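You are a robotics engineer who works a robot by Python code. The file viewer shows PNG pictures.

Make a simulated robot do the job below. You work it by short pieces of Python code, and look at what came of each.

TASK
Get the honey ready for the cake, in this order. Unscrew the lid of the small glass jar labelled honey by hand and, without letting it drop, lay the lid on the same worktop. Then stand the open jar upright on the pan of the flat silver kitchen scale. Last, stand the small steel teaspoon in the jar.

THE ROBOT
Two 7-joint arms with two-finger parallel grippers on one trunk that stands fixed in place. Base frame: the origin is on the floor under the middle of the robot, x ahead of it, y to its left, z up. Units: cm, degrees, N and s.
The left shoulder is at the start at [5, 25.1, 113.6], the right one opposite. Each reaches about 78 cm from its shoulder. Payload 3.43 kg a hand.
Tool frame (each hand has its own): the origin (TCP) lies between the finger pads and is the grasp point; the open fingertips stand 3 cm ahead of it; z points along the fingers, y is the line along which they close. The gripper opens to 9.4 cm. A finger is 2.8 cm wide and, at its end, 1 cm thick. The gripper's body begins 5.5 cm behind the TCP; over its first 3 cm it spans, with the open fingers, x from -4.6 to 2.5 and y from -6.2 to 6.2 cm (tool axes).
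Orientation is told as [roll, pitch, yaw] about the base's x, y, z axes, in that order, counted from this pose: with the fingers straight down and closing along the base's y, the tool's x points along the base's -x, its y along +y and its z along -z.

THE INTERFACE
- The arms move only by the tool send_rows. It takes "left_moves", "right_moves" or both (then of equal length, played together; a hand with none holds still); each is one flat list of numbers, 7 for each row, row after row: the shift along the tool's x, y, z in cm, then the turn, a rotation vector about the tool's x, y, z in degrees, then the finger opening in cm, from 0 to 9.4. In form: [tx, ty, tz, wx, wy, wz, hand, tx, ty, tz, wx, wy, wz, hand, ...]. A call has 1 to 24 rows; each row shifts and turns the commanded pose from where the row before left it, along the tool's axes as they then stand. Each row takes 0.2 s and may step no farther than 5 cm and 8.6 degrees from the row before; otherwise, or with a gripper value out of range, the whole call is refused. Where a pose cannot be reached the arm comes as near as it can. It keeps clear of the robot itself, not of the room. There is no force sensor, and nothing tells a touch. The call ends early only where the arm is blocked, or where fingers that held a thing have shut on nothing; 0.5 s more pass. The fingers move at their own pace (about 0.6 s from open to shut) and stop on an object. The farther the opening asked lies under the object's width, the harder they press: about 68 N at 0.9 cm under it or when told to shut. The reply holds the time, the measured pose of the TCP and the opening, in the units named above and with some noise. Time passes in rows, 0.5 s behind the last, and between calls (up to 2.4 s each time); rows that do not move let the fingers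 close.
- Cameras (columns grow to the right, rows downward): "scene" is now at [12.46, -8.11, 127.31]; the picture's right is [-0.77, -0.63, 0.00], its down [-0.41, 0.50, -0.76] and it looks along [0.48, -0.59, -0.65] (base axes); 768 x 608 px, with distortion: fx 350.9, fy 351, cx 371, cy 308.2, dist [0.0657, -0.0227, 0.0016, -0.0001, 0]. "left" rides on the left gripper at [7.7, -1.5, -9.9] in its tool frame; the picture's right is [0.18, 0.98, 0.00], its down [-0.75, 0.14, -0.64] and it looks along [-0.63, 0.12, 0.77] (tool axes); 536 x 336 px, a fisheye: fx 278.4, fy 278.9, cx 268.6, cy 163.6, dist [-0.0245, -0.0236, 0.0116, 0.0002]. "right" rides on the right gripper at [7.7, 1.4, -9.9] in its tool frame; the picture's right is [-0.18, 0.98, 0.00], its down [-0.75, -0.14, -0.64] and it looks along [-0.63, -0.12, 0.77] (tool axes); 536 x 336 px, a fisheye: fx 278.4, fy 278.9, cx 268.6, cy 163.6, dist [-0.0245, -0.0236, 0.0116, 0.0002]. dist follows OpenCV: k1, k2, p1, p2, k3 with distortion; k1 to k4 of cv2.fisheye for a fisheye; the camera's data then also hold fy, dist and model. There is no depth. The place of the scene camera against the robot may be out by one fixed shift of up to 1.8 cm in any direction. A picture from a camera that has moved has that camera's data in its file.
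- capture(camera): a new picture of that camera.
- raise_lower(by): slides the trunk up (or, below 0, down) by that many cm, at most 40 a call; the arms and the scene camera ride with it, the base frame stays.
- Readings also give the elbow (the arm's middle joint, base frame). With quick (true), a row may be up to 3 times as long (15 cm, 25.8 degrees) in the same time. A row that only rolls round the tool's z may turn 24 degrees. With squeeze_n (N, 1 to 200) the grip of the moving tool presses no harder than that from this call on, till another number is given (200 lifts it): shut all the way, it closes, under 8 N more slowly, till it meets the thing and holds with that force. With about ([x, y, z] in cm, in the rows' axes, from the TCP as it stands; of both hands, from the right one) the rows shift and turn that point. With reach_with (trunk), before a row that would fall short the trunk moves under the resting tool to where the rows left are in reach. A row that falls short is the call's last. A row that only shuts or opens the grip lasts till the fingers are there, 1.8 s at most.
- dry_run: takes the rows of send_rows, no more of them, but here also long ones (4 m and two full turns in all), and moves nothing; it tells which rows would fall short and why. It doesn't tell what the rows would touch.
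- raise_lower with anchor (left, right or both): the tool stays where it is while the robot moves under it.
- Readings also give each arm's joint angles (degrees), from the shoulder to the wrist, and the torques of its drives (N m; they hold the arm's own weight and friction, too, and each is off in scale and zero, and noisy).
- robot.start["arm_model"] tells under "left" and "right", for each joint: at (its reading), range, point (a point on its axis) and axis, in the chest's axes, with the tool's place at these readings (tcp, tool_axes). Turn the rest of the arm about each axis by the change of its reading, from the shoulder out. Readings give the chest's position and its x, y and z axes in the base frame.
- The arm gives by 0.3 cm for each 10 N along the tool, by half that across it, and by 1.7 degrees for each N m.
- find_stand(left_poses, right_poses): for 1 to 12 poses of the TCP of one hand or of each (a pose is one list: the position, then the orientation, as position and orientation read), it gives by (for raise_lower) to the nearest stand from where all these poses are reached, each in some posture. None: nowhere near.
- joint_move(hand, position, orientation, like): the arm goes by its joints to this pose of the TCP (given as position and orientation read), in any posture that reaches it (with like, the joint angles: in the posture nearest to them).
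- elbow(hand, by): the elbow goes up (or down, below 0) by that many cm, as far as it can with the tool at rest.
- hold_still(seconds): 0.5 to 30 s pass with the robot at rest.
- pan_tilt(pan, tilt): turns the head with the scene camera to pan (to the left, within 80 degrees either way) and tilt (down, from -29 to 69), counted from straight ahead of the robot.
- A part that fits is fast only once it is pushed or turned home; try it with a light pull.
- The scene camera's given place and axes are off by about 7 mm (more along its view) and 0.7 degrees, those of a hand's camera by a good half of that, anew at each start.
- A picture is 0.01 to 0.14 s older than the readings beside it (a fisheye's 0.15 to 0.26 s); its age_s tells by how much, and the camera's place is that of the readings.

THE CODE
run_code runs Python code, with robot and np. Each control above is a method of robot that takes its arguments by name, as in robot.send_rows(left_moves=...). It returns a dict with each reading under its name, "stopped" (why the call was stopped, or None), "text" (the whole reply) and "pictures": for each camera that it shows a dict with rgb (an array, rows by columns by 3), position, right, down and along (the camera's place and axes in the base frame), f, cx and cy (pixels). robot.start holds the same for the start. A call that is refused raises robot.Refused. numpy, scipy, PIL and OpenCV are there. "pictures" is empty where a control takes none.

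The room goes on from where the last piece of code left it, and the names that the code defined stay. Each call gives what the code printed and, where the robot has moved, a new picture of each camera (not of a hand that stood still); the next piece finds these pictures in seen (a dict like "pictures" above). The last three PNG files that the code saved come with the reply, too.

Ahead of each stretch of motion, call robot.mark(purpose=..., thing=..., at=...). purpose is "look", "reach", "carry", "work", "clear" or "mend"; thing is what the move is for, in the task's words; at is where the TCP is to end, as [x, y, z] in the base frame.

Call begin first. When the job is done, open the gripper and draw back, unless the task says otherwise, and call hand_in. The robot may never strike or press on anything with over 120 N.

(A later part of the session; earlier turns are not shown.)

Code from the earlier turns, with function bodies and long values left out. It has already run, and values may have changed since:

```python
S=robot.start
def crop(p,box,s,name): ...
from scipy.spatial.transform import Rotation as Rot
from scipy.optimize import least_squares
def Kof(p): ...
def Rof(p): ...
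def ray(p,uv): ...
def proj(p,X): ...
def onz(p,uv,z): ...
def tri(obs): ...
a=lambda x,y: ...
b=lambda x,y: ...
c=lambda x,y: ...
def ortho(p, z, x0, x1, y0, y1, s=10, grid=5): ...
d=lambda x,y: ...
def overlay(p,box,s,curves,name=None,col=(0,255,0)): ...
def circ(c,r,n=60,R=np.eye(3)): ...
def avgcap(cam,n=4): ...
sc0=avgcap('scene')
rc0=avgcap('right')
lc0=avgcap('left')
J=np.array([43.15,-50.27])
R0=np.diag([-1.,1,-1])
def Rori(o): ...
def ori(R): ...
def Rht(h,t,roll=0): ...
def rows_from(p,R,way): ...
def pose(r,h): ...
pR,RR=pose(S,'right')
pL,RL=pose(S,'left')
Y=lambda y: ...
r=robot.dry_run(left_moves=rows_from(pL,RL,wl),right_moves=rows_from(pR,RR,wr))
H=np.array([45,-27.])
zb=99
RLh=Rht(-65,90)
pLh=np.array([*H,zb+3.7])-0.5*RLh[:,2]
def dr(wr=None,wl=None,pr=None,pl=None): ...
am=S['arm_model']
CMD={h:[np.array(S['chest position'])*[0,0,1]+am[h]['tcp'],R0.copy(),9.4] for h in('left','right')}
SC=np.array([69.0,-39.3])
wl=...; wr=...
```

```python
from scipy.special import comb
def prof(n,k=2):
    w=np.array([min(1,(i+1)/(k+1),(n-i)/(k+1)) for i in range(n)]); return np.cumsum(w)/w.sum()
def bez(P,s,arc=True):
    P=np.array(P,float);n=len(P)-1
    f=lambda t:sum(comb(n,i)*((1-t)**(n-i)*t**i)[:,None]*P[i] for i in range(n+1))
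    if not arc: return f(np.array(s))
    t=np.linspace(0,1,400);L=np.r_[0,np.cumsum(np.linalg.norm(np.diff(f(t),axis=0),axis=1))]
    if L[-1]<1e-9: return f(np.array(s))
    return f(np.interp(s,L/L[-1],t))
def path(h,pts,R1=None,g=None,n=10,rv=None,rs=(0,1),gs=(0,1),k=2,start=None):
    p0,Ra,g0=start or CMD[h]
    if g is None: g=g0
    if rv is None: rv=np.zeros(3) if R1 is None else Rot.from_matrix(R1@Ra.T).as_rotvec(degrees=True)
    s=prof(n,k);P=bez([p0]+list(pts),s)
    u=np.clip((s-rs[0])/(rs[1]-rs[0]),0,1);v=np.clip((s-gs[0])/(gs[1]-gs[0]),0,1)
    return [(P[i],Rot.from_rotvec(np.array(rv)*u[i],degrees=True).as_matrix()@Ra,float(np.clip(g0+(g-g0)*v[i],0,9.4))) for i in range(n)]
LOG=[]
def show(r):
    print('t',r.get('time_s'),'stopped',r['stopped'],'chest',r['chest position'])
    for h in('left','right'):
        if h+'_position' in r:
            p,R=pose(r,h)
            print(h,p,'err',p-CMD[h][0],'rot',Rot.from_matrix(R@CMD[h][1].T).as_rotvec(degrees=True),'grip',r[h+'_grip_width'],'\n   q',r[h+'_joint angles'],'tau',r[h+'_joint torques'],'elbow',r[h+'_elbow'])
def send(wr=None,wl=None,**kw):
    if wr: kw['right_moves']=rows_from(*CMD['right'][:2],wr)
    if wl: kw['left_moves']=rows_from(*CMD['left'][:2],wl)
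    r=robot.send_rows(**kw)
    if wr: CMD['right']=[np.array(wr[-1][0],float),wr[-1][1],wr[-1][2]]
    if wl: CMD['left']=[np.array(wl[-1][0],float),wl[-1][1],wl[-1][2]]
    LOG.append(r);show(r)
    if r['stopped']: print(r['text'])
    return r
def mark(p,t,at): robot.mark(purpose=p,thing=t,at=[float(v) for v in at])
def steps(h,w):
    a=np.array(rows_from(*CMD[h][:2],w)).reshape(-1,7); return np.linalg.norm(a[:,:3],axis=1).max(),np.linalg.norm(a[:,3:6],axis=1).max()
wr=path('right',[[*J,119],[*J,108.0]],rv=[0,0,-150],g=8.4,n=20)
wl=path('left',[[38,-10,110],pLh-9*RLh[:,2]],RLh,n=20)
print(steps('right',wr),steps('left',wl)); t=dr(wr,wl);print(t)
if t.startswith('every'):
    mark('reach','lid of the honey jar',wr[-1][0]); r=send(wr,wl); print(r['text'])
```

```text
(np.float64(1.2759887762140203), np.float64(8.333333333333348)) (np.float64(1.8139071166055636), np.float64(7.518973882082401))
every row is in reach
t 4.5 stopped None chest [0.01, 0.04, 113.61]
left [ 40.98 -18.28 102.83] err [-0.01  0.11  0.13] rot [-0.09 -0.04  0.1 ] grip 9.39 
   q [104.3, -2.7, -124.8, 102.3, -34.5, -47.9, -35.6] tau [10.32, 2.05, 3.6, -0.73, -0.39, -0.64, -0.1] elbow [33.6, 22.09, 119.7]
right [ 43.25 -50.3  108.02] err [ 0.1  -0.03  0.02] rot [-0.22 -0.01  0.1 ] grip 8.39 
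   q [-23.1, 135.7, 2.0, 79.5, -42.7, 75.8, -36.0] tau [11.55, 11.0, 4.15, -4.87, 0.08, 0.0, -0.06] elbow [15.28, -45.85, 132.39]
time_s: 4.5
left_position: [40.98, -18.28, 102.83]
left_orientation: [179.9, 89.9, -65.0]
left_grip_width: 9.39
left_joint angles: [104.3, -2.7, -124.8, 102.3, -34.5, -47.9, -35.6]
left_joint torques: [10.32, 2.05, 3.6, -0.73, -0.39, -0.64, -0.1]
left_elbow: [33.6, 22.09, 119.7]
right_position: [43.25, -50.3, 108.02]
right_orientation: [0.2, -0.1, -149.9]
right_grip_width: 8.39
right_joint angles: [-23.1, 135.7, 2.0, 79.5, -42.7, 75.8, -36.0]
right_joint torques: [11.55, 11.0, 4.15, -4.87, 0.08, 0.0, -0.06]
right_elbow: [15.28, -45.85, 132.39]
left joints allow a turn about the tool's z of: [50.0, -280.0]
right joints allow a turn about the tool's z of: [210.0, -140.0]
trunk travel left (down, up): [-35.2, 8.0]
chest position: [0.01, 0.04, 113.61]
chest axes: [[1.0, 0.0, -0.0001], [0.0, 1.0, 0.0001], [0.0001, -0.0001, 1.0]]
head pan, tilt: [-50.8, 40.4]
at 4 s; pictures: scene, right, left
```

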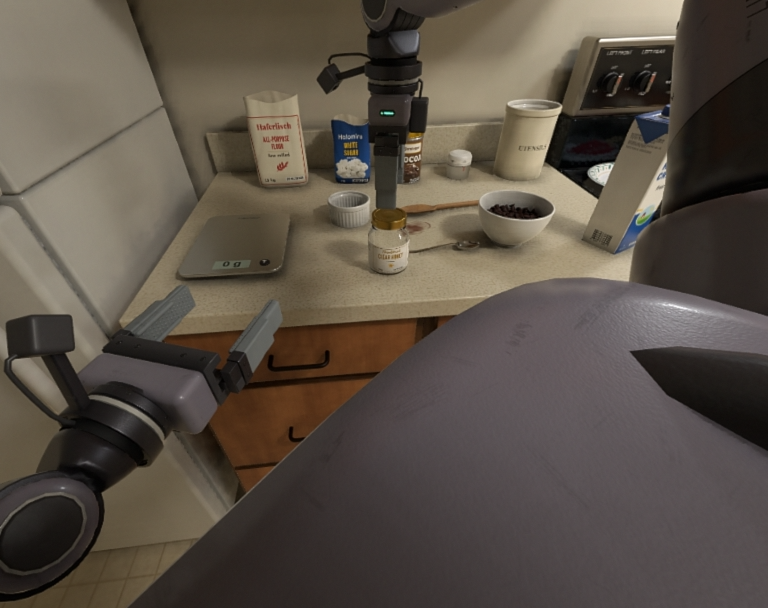

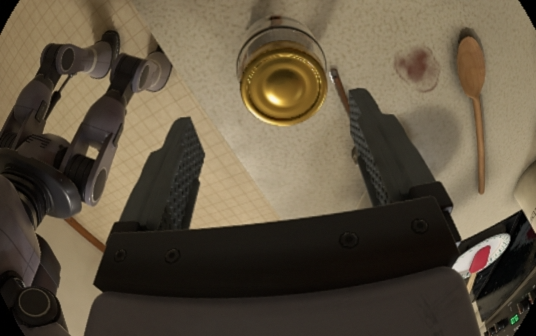

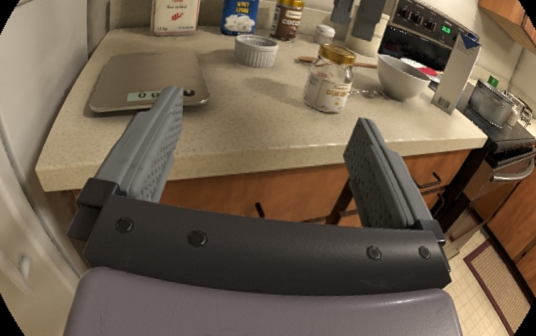

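```python
sc1=avgcap('scene');rc1=avgcap('right');lc1=avgcap('left'); r1=r
def tips(h,r,w=0.9):
    p,R=pose(r,h);g=r[h+'_grip_width']/2
    return [np.array([p+R@[x,s*y,3] for s in(-1,1) for y in(g,g+1) for x in np.linspace(-w,w,7)]),np.array([p+R@[0,0,z] for z in np.arange(-5,3.1,.5)])]
cur=[circ([*J,102.6],2.75),circ([*J,101.25],2.75),circ([*J,93.6],3.35)]+tips('right',r)+tips('left',r)
overlay(sc1,(345,140,435,285),7,cur,'a.png');overlay(rc1,(150,0,450,190),5,cur,'b.png');overlay(lc1,(270,0,420,160),7,cur,'c.png');
```

```text
at 4 s; pictures: a.png, b.png, c.png
```

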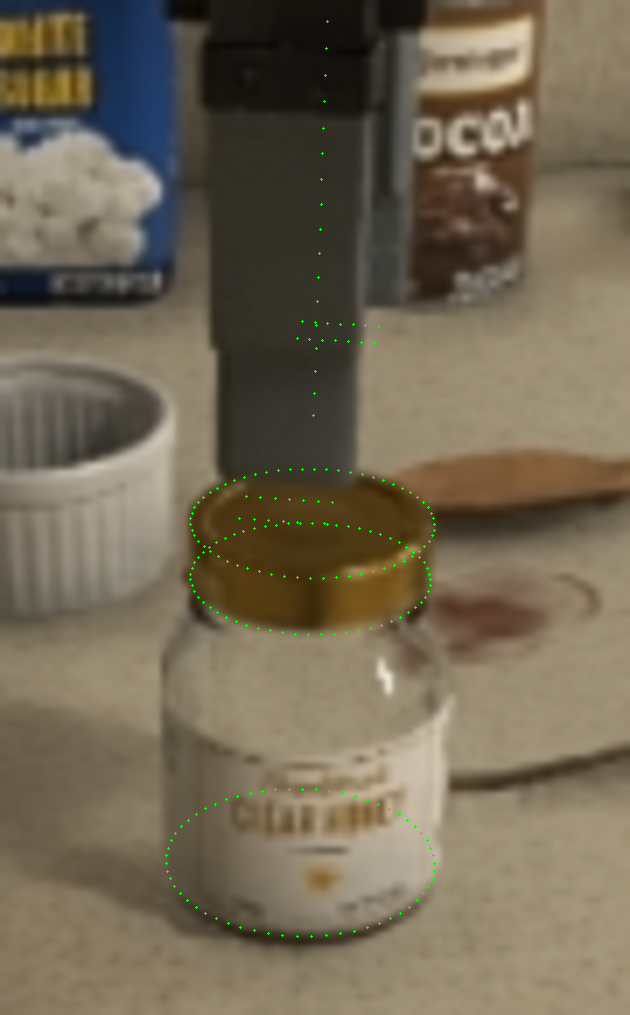

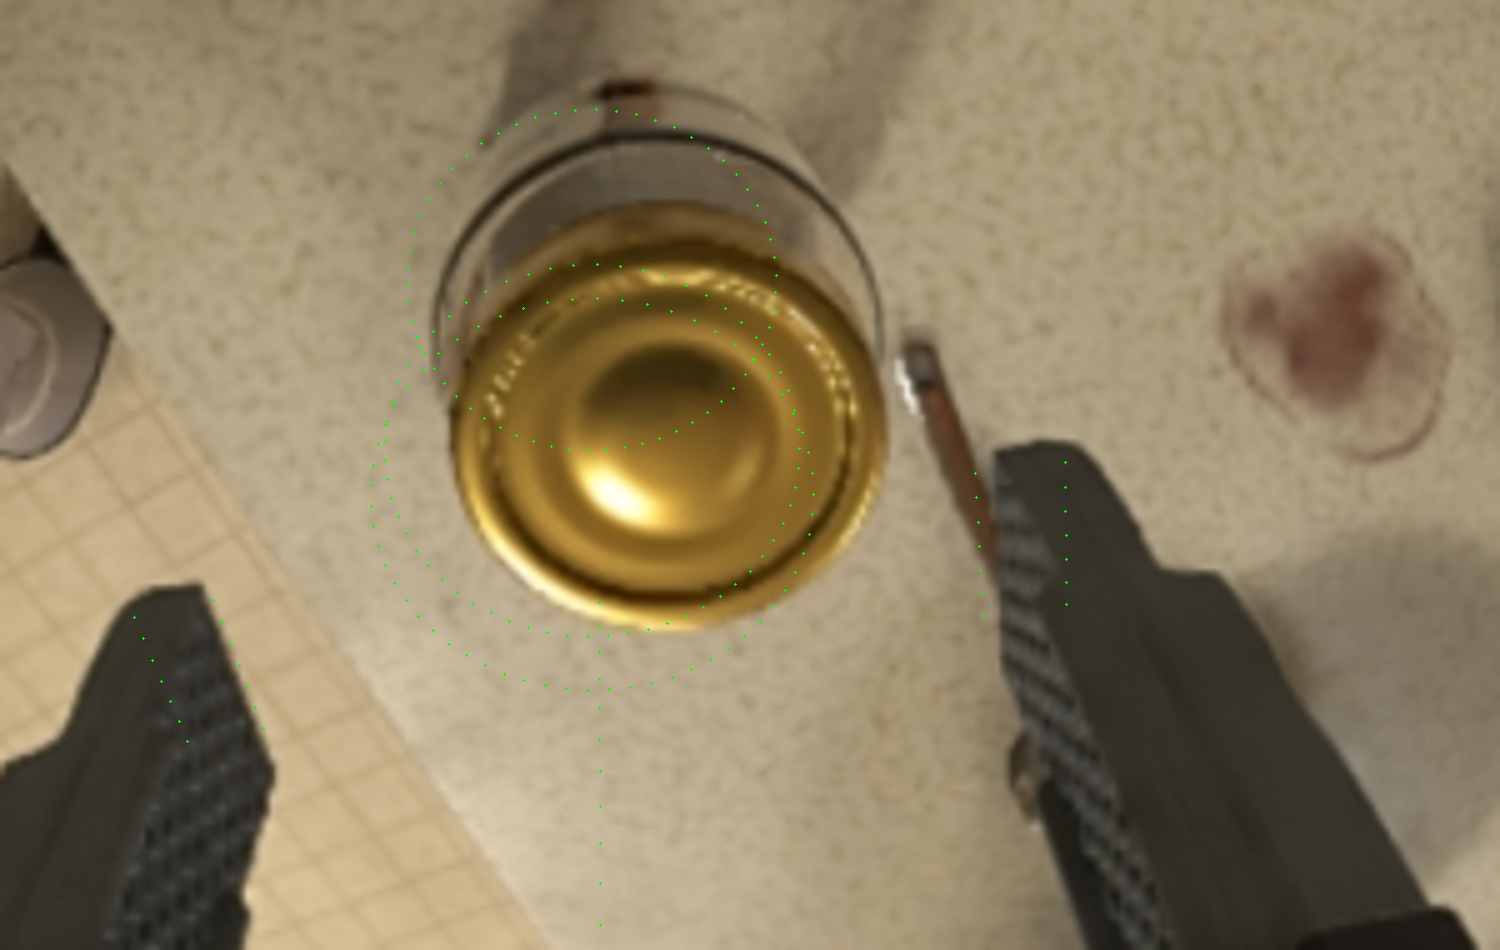

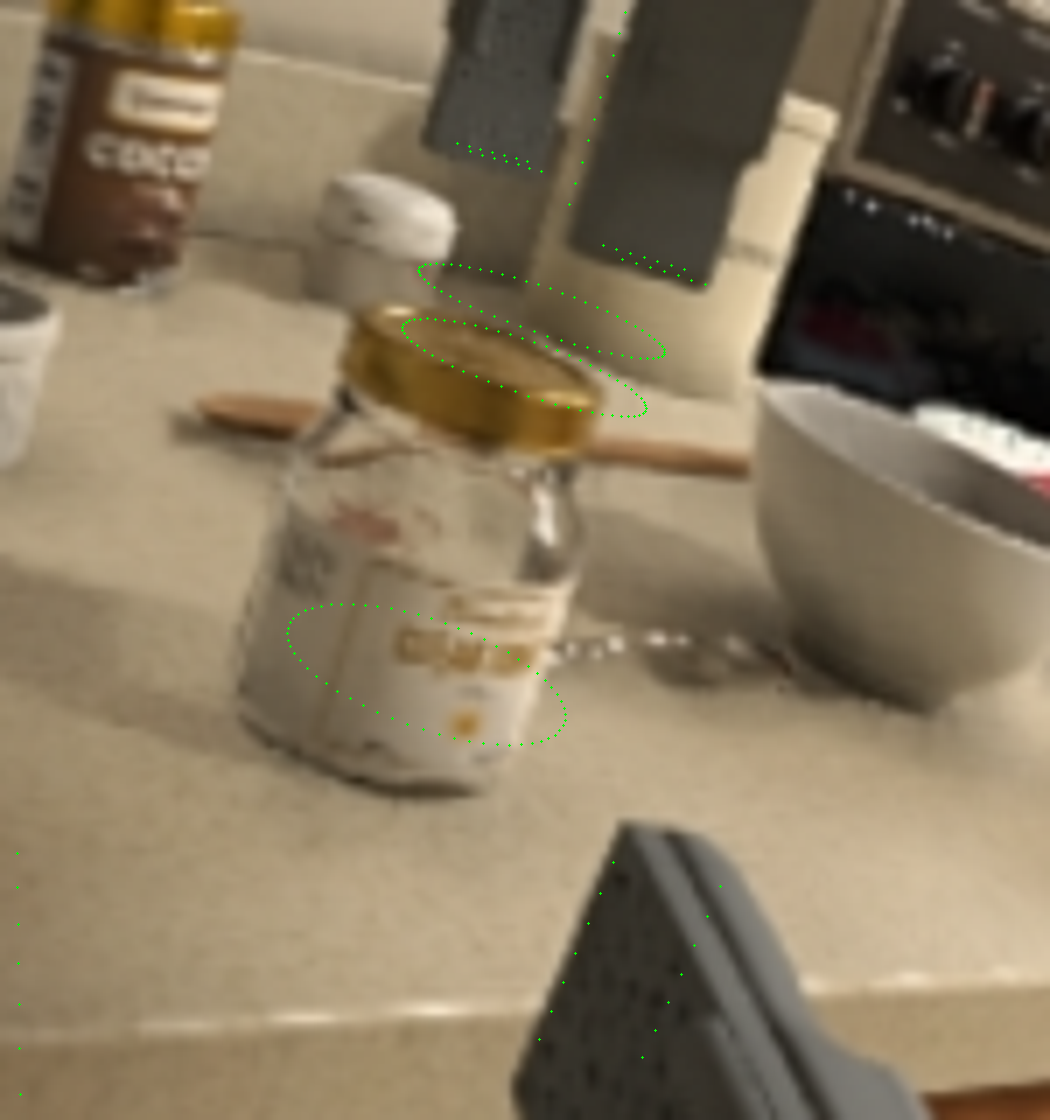

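```python
crop(lc1,(20,0,536,210),3,'a.png');crop(rc1,(130,0,536,260),3,'b.png');overlay(sc1,(90,260,310,420),6,tips('left',r1,1.3),'c.png');
```

```text
at 4 s; pictures: a.png, b.png, c.png
```

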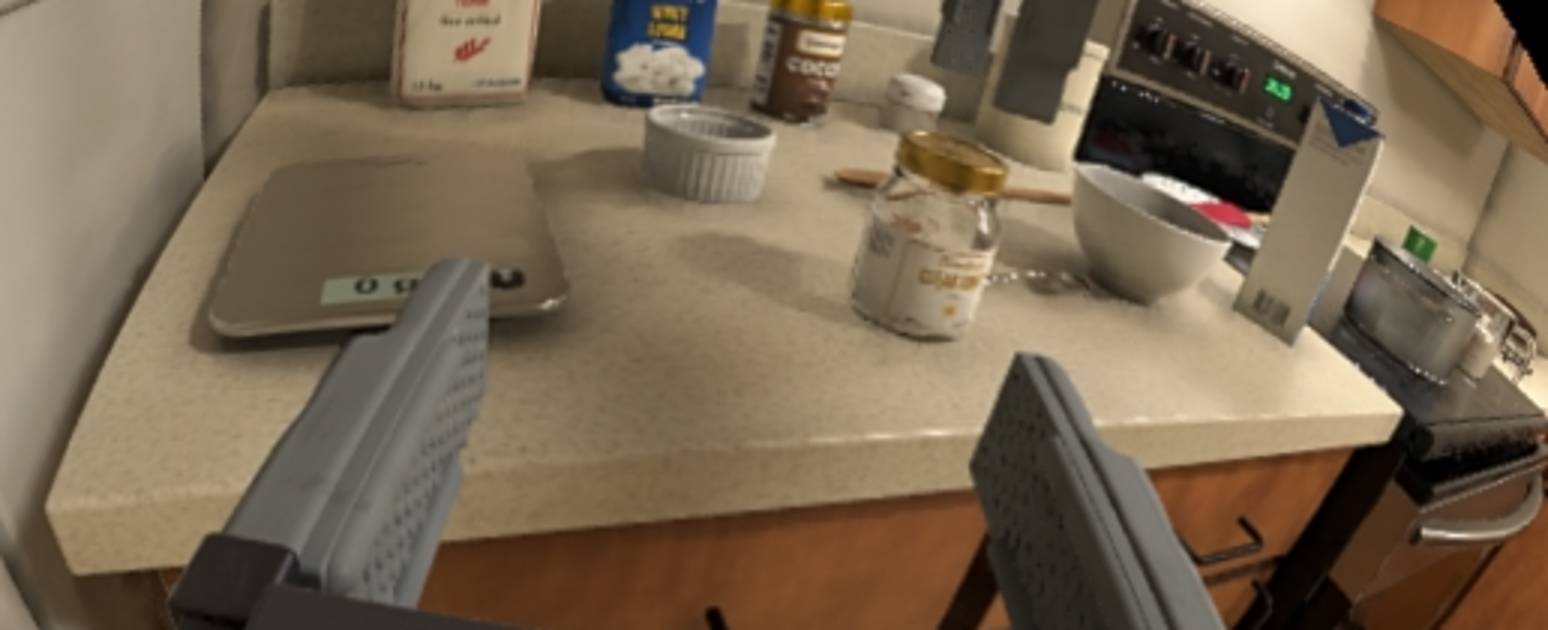

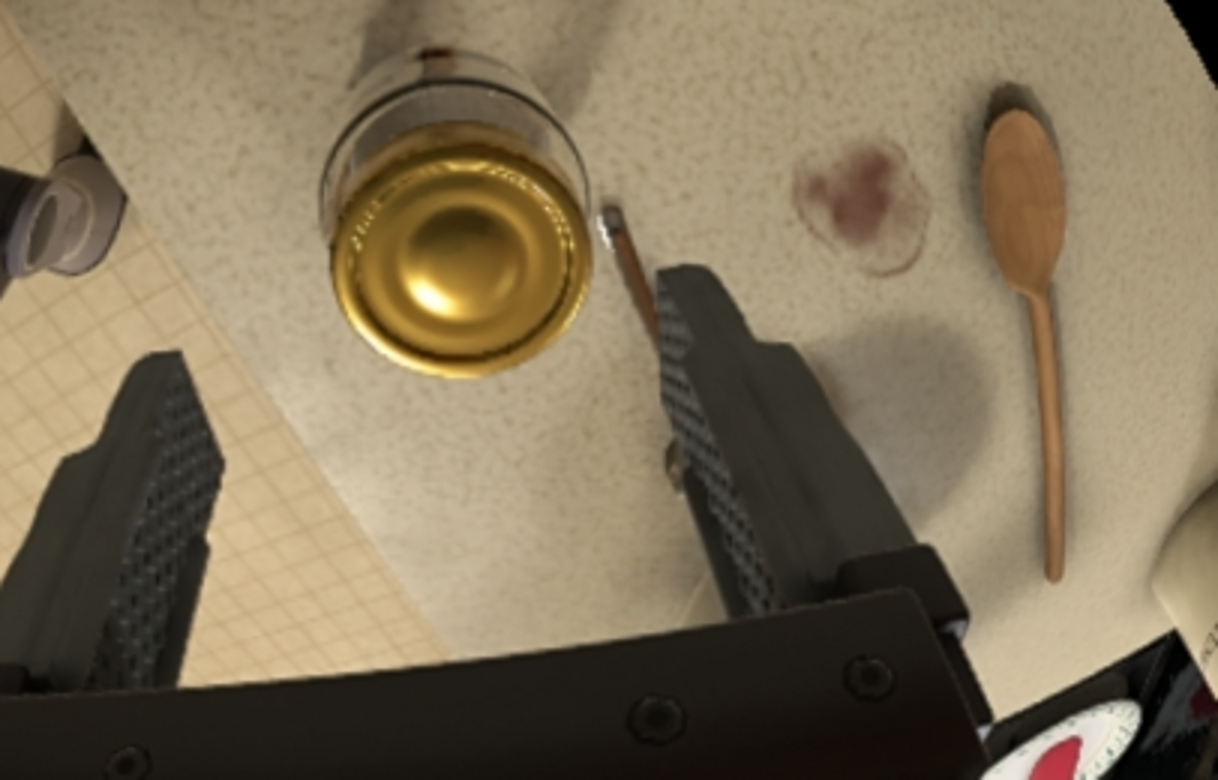

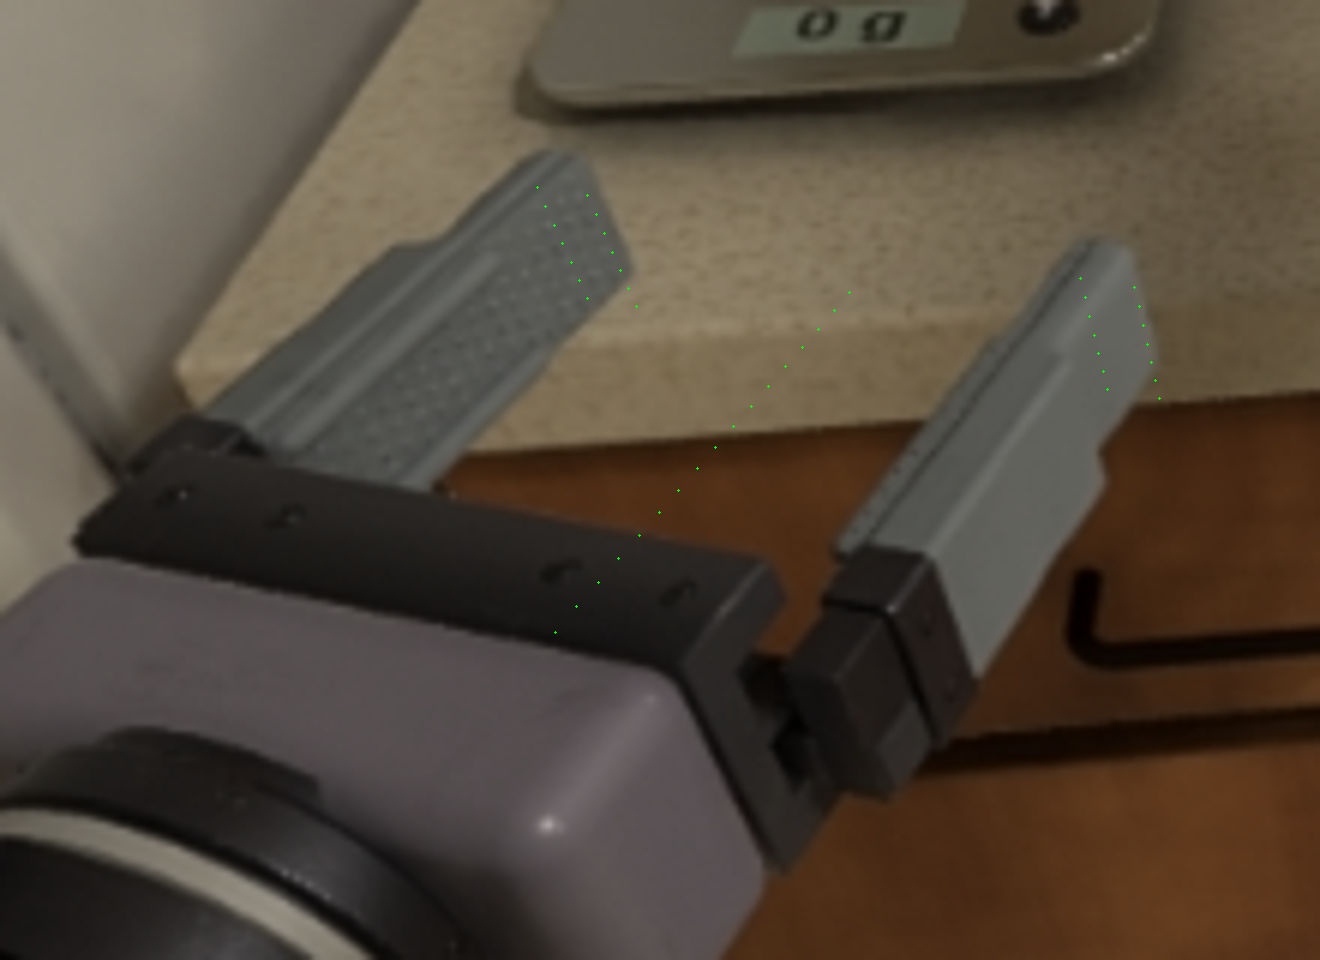

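```python
crop(sc0,(110,80,660,350),3,'a.png');crop(rc0,(0,0,380,260),4,'b.png');crop(lc0,(0,0,260,260),5,'c.png')
```

```text
at 4 s; pictures: a.png, b.png, c.png
```

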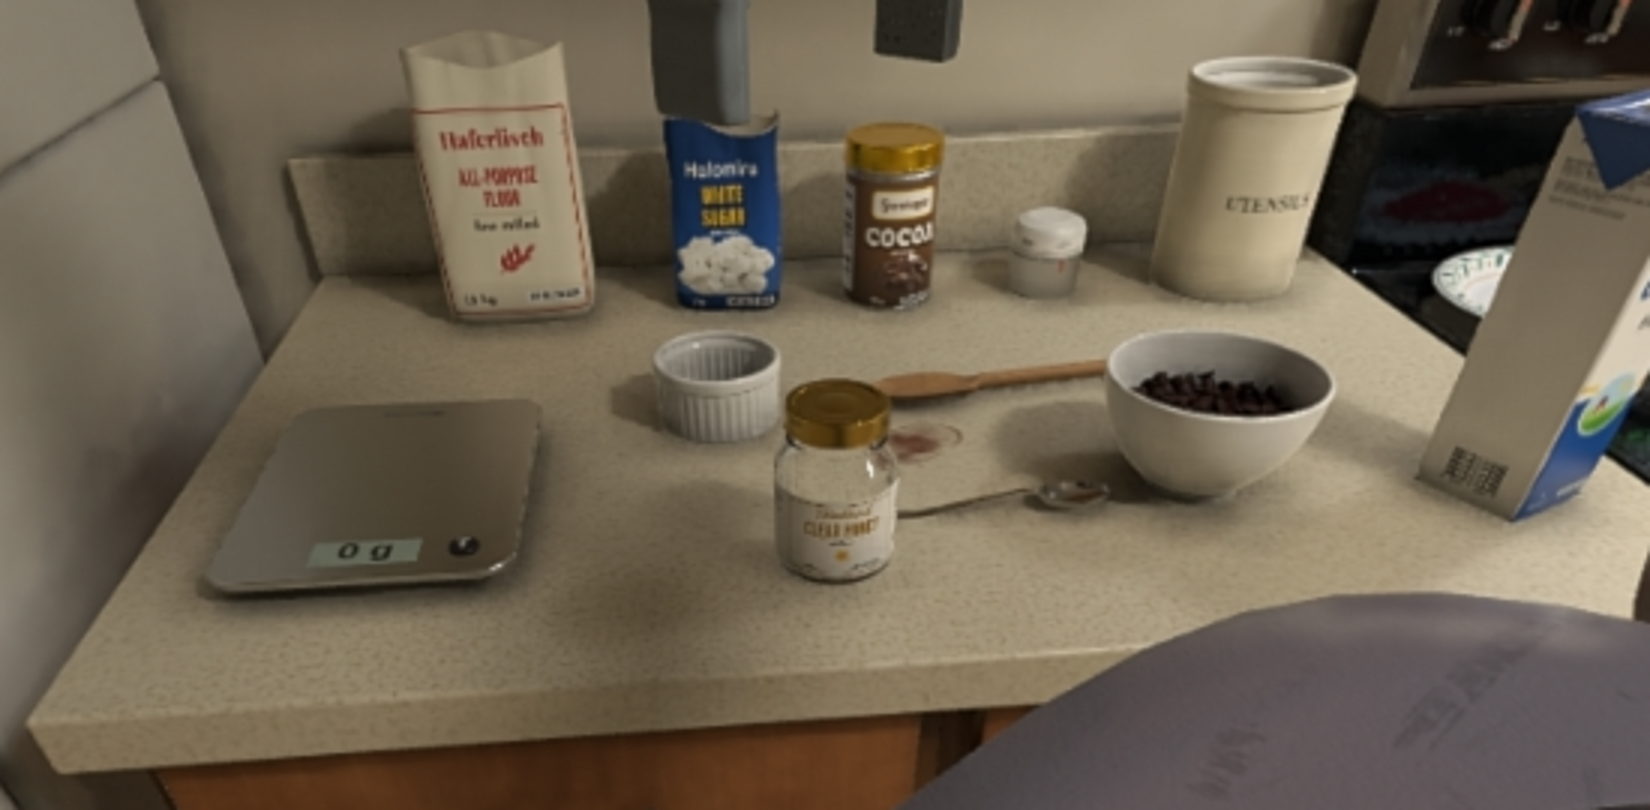

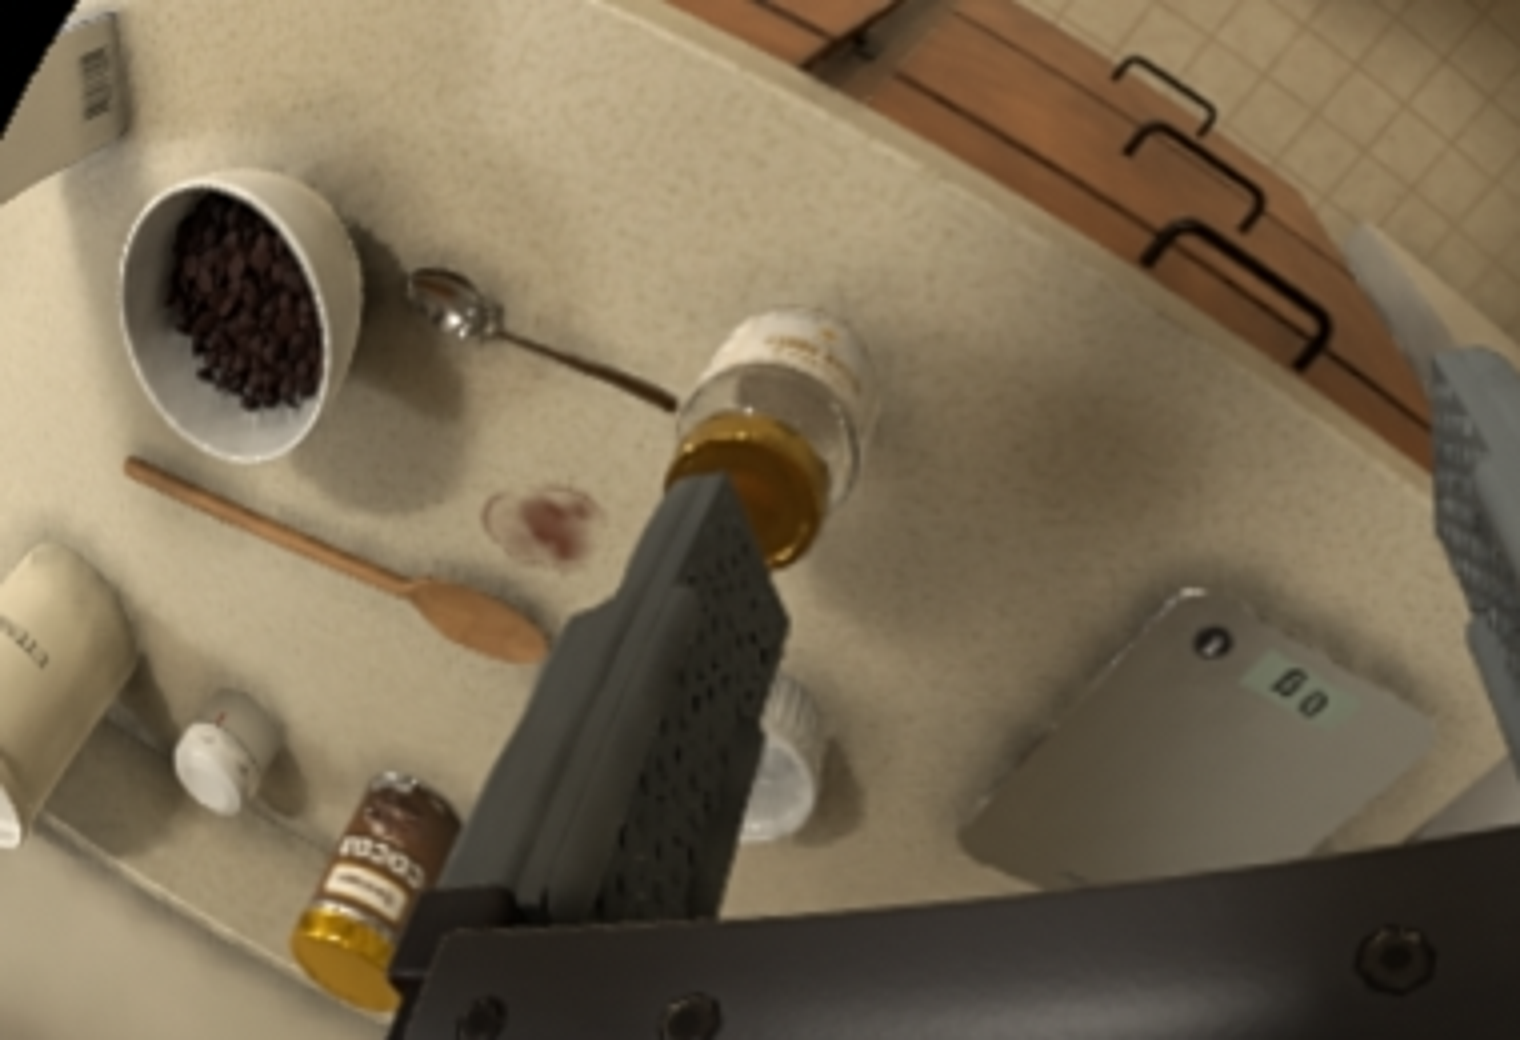

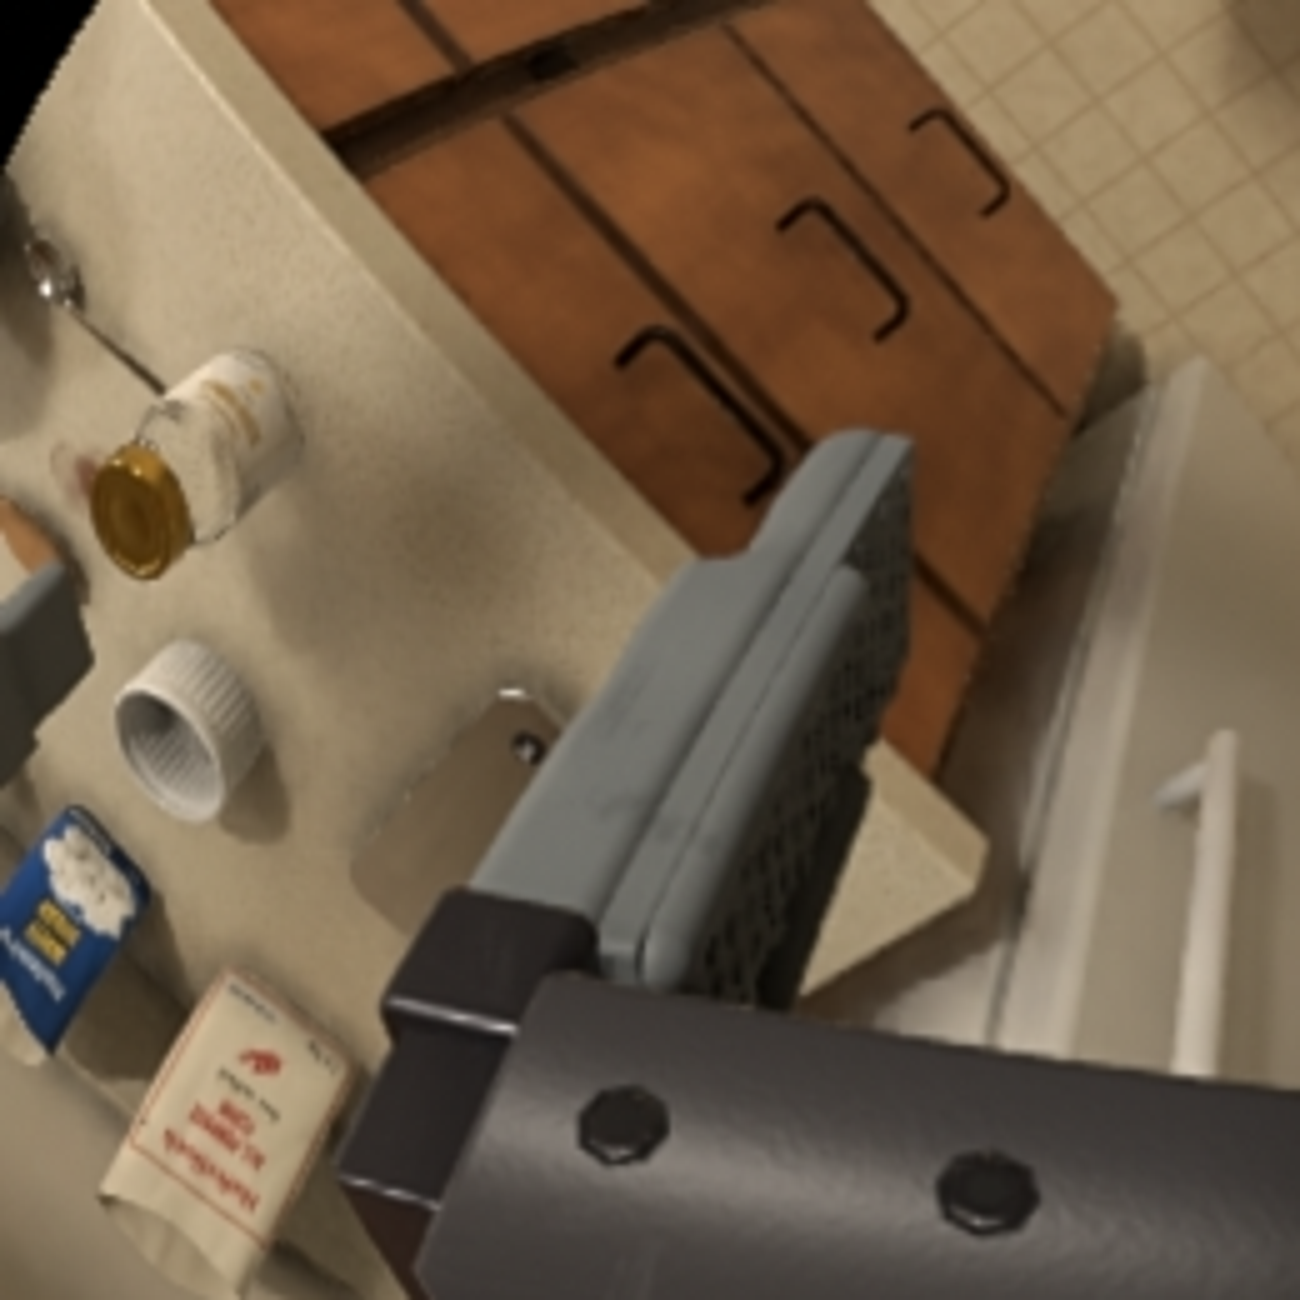

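```python
def U(x0,y0,s): return lambda x,y:(x0+x/s-.5,y0+y/s-.5)
uS=U(110,80,3);uR0=U(0,0,4);uL0=U(0,0,5);uL1=U(20,0,3);uR1=U(130,0,3);uL1z=U(270,0,7);uR1z=U(150,0,5);uS1=U(90,260,6)
V={'s':('scene',sc0),'s1':('scene',sc1),'r0':('right',rc0),'r1':('right',rc1),'l0':('left',lc0),'l1':('left',lc1)}
PT={
'lid':{'s':U(355,195,10)(345,190),'l0':uL0(127,519),'l1':uL1z(480,353),'r1':uR1z(671,441)},
'sun':{'s':uS(841,556),'r0':uR0(829,335),'l0':uL0(256,386),'l1':uL1z(465,724)},
'btn':{'s':uS(463,545),'r0':uR0(1212,642),'l0':uL0(526,747),'l1':uL1(506,278)},
'zero':{'s':uS(349,550),'r0':uR0(1313,706),'l1':uL1(367,286)},
'dispbl':{'s':uS(306,568),'l1':uL1(321,305)},
'ctop':{'s':uS(27,724),'l0':uL0(975,887),'l1':uL1(47,508)},
'cbot':{'s':uS(59,774),'l0':uL0(988,845),'l1':uL1(76,575)},
'wheat':{'s':uS(516,258),'l0':uL0(261,1061),'l1':uL1(471,49)},
'sugar':{'s':uS(723,205),'l0':uL0(53,930),'l1':uL1(669,22)},
'cocoa':{'s':uS(903,204),'r0':uR0(365,890),'l1':uL1(822,44)},
'bar':{'s':uS(1474,472),'r0':uR0(96,82),'l1':uL1(1271,308)},
'stain':{'s':uS(908,444),'r0':uR0(545,521),'r1':uR1(860,207)},
'wneck':{'s':uS(978,382),'r0':uR0(411,590),'r1':uR1(1037,292)},
'wend':{'r0':uR0(127,465),'r1':uR1(1055,581)},
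'wtip':{'r1':uR1(1014,110),'l1':uL1(834,175)},
'tend':{'r0':uR0(678,407),'r1':uR1z(915,343)},
'ram':{'s':uS(716,357),'l0':uL0(166,755),'l1':uL1(712,123)},
'fh':{'s':(89,433),'l0':uL0(1225,738)},
}
# fingertip corners: (view, hand, reading, sx, sy, extra y, uv)
FT=[('r1','right',r1,1,-1,0,uR1z(203,585)),('r1','right',r1,-1,-1,0,uR1z(275,772)),('r1','right',r1,1,1,0,uR1z(994,452)),('r1','right',r1,-1,1,0,uR1z(1001,660)),
('l1','left',r1,1,1,0,uL1z(620,822)),('l1','left',r1,-1,1,0,uL1z(511,1085)),('l1','left',r1,1,-1,0,uL0(913,440)),('l1','left',r1,-1,-1,0,uL0(910,640)),
('s1','left',r1,1,-1,0,uS1(584,158)),('s1','left',r1,-1,-1,0,uS1(636,268)),('s1','left',r1,1,1,0,uS1(1084,236)),
('l1','right',r1,1,1,0,uL1z(421,143)),('l1','right',r1,-1,1,0,uL1z(545,182)),('l1','right',r1,1,-1,.8,uL1z(568,246)),('l1','right',r1,-1,-1,.8,uL1z(708,292)),
('s','right',S,-1,-1,0,uS(875,54)),('s','right',S,1,-1,0,uS(945,62))]
def corr(p,x):
    q=dict(p);R=Rof(p);Rn=Rot.from_rotvec(x[3:],degrees=True).as_matrix()@R
    q['position']=np.array(p['position'])+x[:3]@R;q['right'],q['down'],q['along']=Rn;return q
CAL={}
def ba(verbose=True):
    names=list(PT);X0=np.array([tri([(V[v][1],uv) for v,uv in PT[n].items()])[0] for n in names])
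    hv=[v for v in V if V[v][0]!='scene']
    def unpack(x):
        cal={'scene':x[0:6],'left':x[6:12],'right':x[12:18]};w=x[18]
        e=x[19:19+6*len(hv)].reshape(-1,6);X=x[19+6*len(hv):].reshape(-1,3)
        C={v:corr(p,cal[c]+(e[hv.index(v)] if v in hv else 0)) for v,(c,p) in V.items()}
        return cal,w,e,X,C
    def res(x,parts=False):
        cal,w,e,X,C=unpack(x);o=[]
        for n,Xi in zip(names,X):
            for v,uv in PT[n].items(): o.append((n+':'+v,proj(C[v],Xi)-uv))
        for v,h,rr,sx,sy,ey,uv in FT:
            p,R=pose(rr,h);o.append(('ft%s%s%d%d'%(v,h,sx,sy),proj(C[v],p+R@[sx*w,sy*(rr[h+'_grip_width']/2+ey),3])-uv))
        if parts: return o
        return np.r_[np.concatenate([a for _,a in o])/.7,cal['scene']/[1,1,1,.6,.6,.6],cal['left']/.3,cal['right']/.3,(w-1.3)/.1,(e/[.05,.05,.05,.1,.1,.1]).ravel()]
    x0=np.r_[np.zeros(18),1.3,np.zeros(6*len(hv)),X0.ravel()]
    s=least_squares(res,x0,loss='soft_l1',f_scale=1.5);cal,w,e,X,C=unpack(s.x);CAL.update(cal)
    sd=np.sqrt(np.diag(np.linalg.inv(s.jac.T@s.jac)))[19+6*len(hv):].reshape(-1,3)
    print(cal,w);print(e)
    for n,Xi,d in zip(names,X,sd): print(n,Xi,d)
    print([(n,a.round(1)) for n,a in res(s.x,True) if np.abs(a).max()>1])
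    return dict(zip(names,X)),C
XP,C=ba()
```

```text
{'scene': array([ 0.23,  0.51,  0.13,  0.27,  0.35, -0.03]), 'left': array([ 0.03, -0.02,  0.23, -0.15, -0.45, -0.07]), 'right': array([-0.06, -0.18,  0.29,  0.01,  0.14,  0.09])} 1.3087843321471904
[[ 0.    0.02 -0.    0.03  0.02  0.02]
 [-0.   -0.02  0.01 -0.03 -0.01 -0.01]
 [-0.01 -0.    0.   -0.03  0.05  0.01]
 [ 0.01  0.    0.    0.01 -0.09 -0.02]]
lid [ 43.84 -50.98 101.2 ] [0.05 0.05 0.09]
sun [ 41.4  -48.52  93.65] [0.1  0.15 0.14]
btn [ 59.36 -36.13  93.23] [0.17 0.15 0.15]
zero [ 64.13 -31.75  93.12] [0.22 0.15 0.17]
dispbl [ 64.54 -29.29  93.04] [0.48 0.3  0.32]
ctop [ 65.47 -14.48  91.29] [0.77 0.15 0.55]
cbot [ 66.39 -14.61  87.11] [0.93 0.17 0.75]
wheat [ 86.02 -62.94  96.64] [0.71 0.66 0.33]
sugar [ 74.46 -75.66  99.87] [0.52 0.72 0.28]
cocoa [ 63.46 -85.59  99.74] [0.33 0.59 0.26]
bar [ 16.97 -80.06  93.53] [0.16 0.46 0.27]
stain [ 47.77 -65.47  91.52] [0.1  0.2  0.23]
wneck [ 49.06 -75.33  92.17] [0.13 0.31 0.25]
wend [ 36.39 -92.12  92.22] [0.19 0.54 0.34]
wtip [ 54.64 -69.11  92.22] [0.13 0.29 0.27]
tend [ 43.73 -56.77  91.47] [0.08 0.12 0.27]
ram [ 61.54 -60.3   95.84] [0.31 0.45 0.24]
fh [69.2  -3.14 71.85] [1.2  0.16 1.26]
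[('stain:s', array([2.3, 0.1])), ('stain:r0', array([1.3, 0.4])), ('ftl1left-1-1', array([0., 2.])), ('ftl1right11', array([2.1, 0.7])), ('ftl1right1-1', array([2. , 0.7]))]
at 4 s; pictures: none, as the robot has not moved
```

```python
J=XP['lid'][:2].copy()
cur=[circ([*J,101.1],2.83),circ([*J,99.8],2.83),circ([*J,97.6],3.48),circ([*J,91.9],3.48)]+tips('right',r1,1.3)
overlay(C['s1'],(345,180,435,285),9,cur,'a.png');overlay(C['r1'],(200,0,400,150),6,cur,'b.png');overlay(C['l1'],(290,10,390,125),9,cur,'c.png');
```

```text
at 4 s; pictures: a.png, b.png, c.png
```

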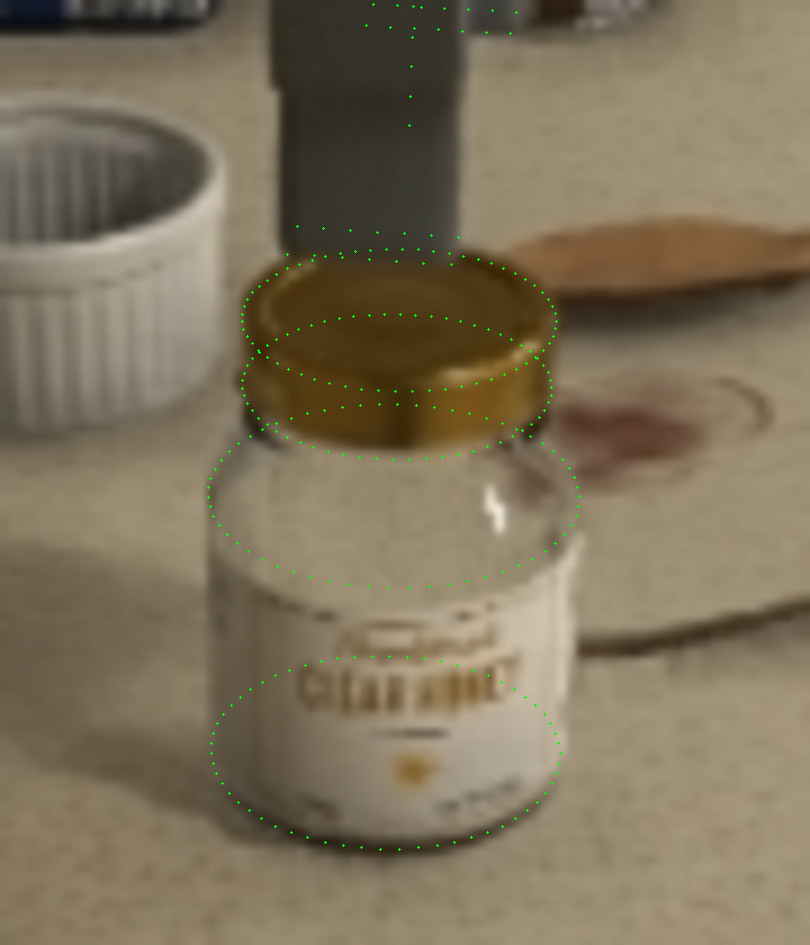

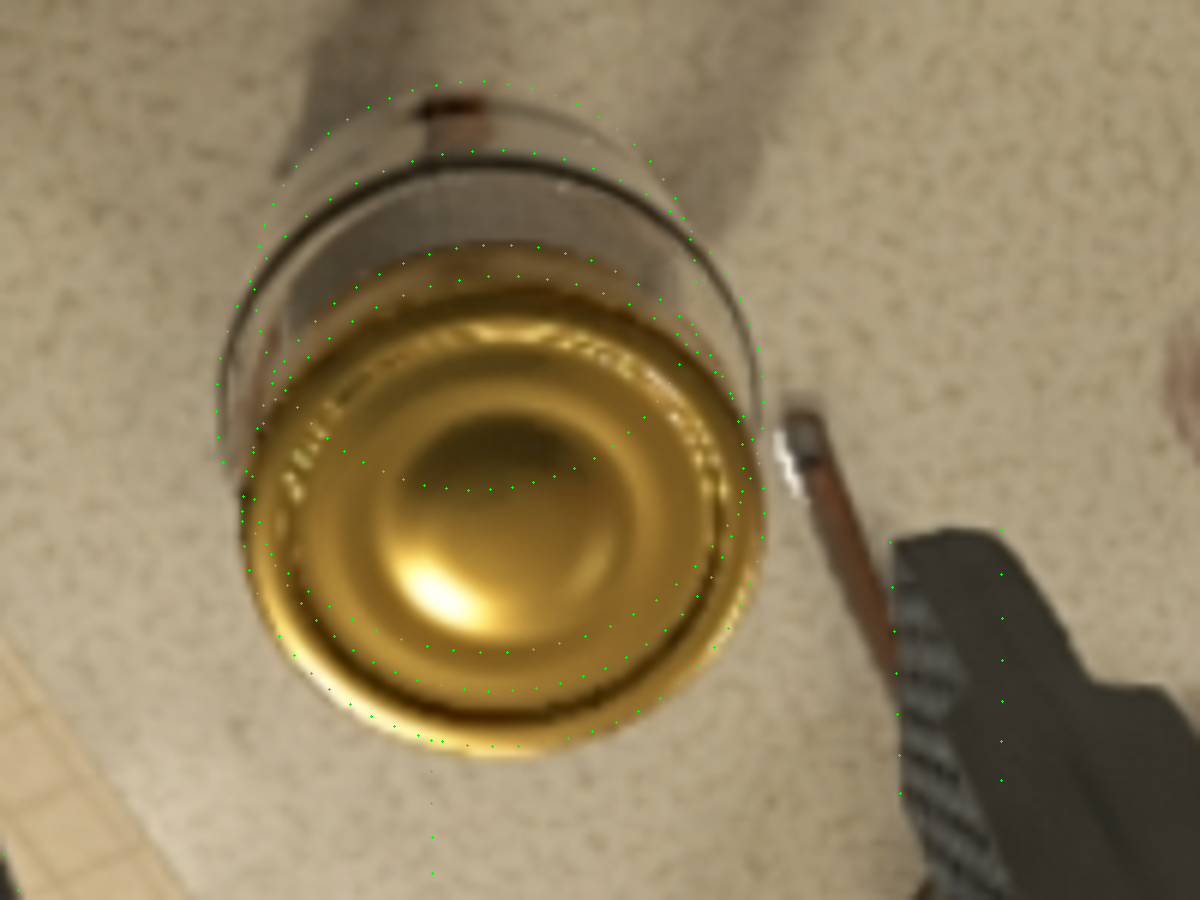

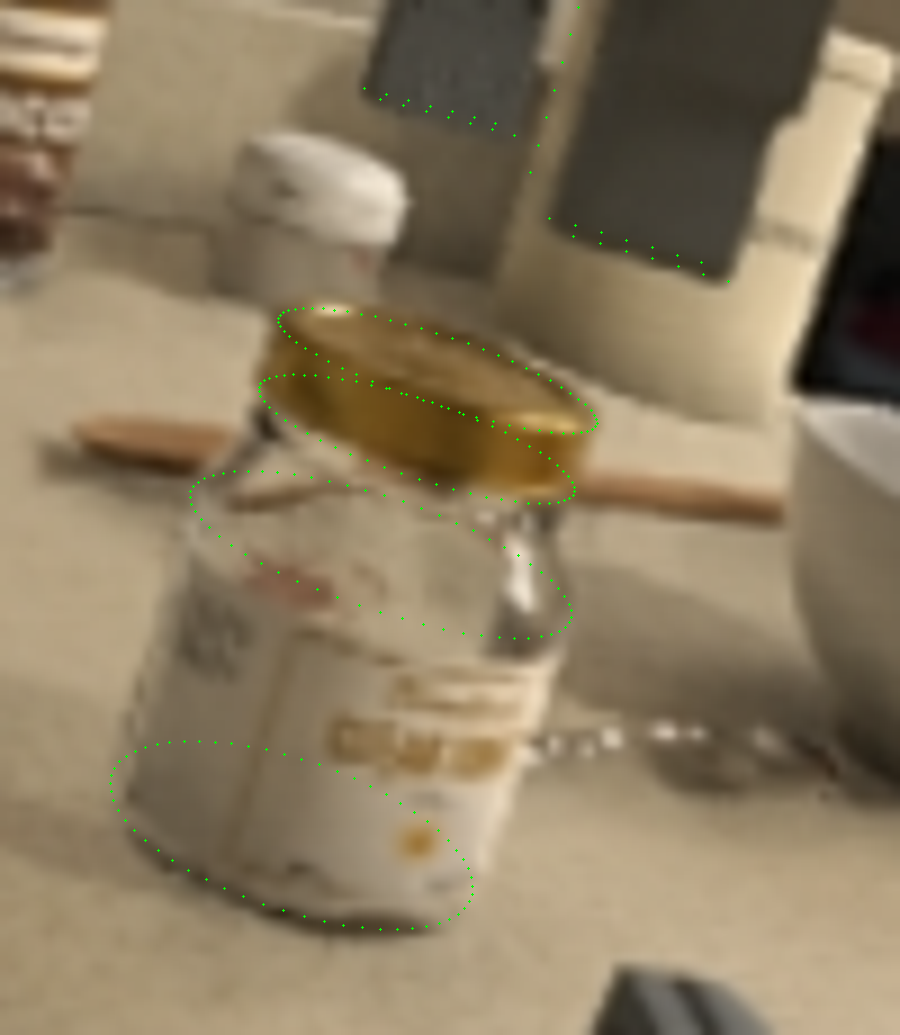

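```python
J=np.array([43.80,-50.99])
wr=path('right',[[*J,106],[*J,102.9]],g=7.2,n=6)
mark('reach','lid of the honey jar',wr[-1][0]); r=send(wr)
def cams(n=3): return [corr(avgcap(c,n),CAL[c]) for c in('scene','right','left')]
sc2,rc2,lc2=cams(); r2=r
cur=[circ([*J,101.15],2.83),circ([*J,99.85],2.83)]+tips('right',r,1.3)
overlay(sc2,(345,180,435,285),9,cur,'a.png');overlay(rc2,(150,40,400,200),5,cur,'b.png');overlay(lc2,(290,10,390,125),9,cur,'c.png');
```

```text
t 6.0 stopped None chest [0.01, 0.04, 113.61]
left [ 40.98 -18.24 102.84] err [-0.01  0.15  0.14] rot [-0.03 -0.09  0.2 ] grip 9.39 
   q [104.3, -2.6, -124.8, 102.4, -34.5, -47.9, -35.6] tau [9.8, 1.49, 3.68, -1.15, -0.5, -0.57, -0.04] elbow [33.6, 22.09, 119.7]
right [ 43.72 -51.07 102.81] err [-0.08 -0.08 -0.09] rot [-0.19  0.12  0.2 ] grip 7.2 
   q [-28.9, 133.4, 2.0, 80.4, -44.5, 69.4, -36.0] tau [12.21, 10.36, 3.93, -4.33, 0.01, -0.08, -0.01] elbow [16.51, -46.87, 130.52]
at 6 s; pictures: scene, right, left, a.png, b.png, c.png
```

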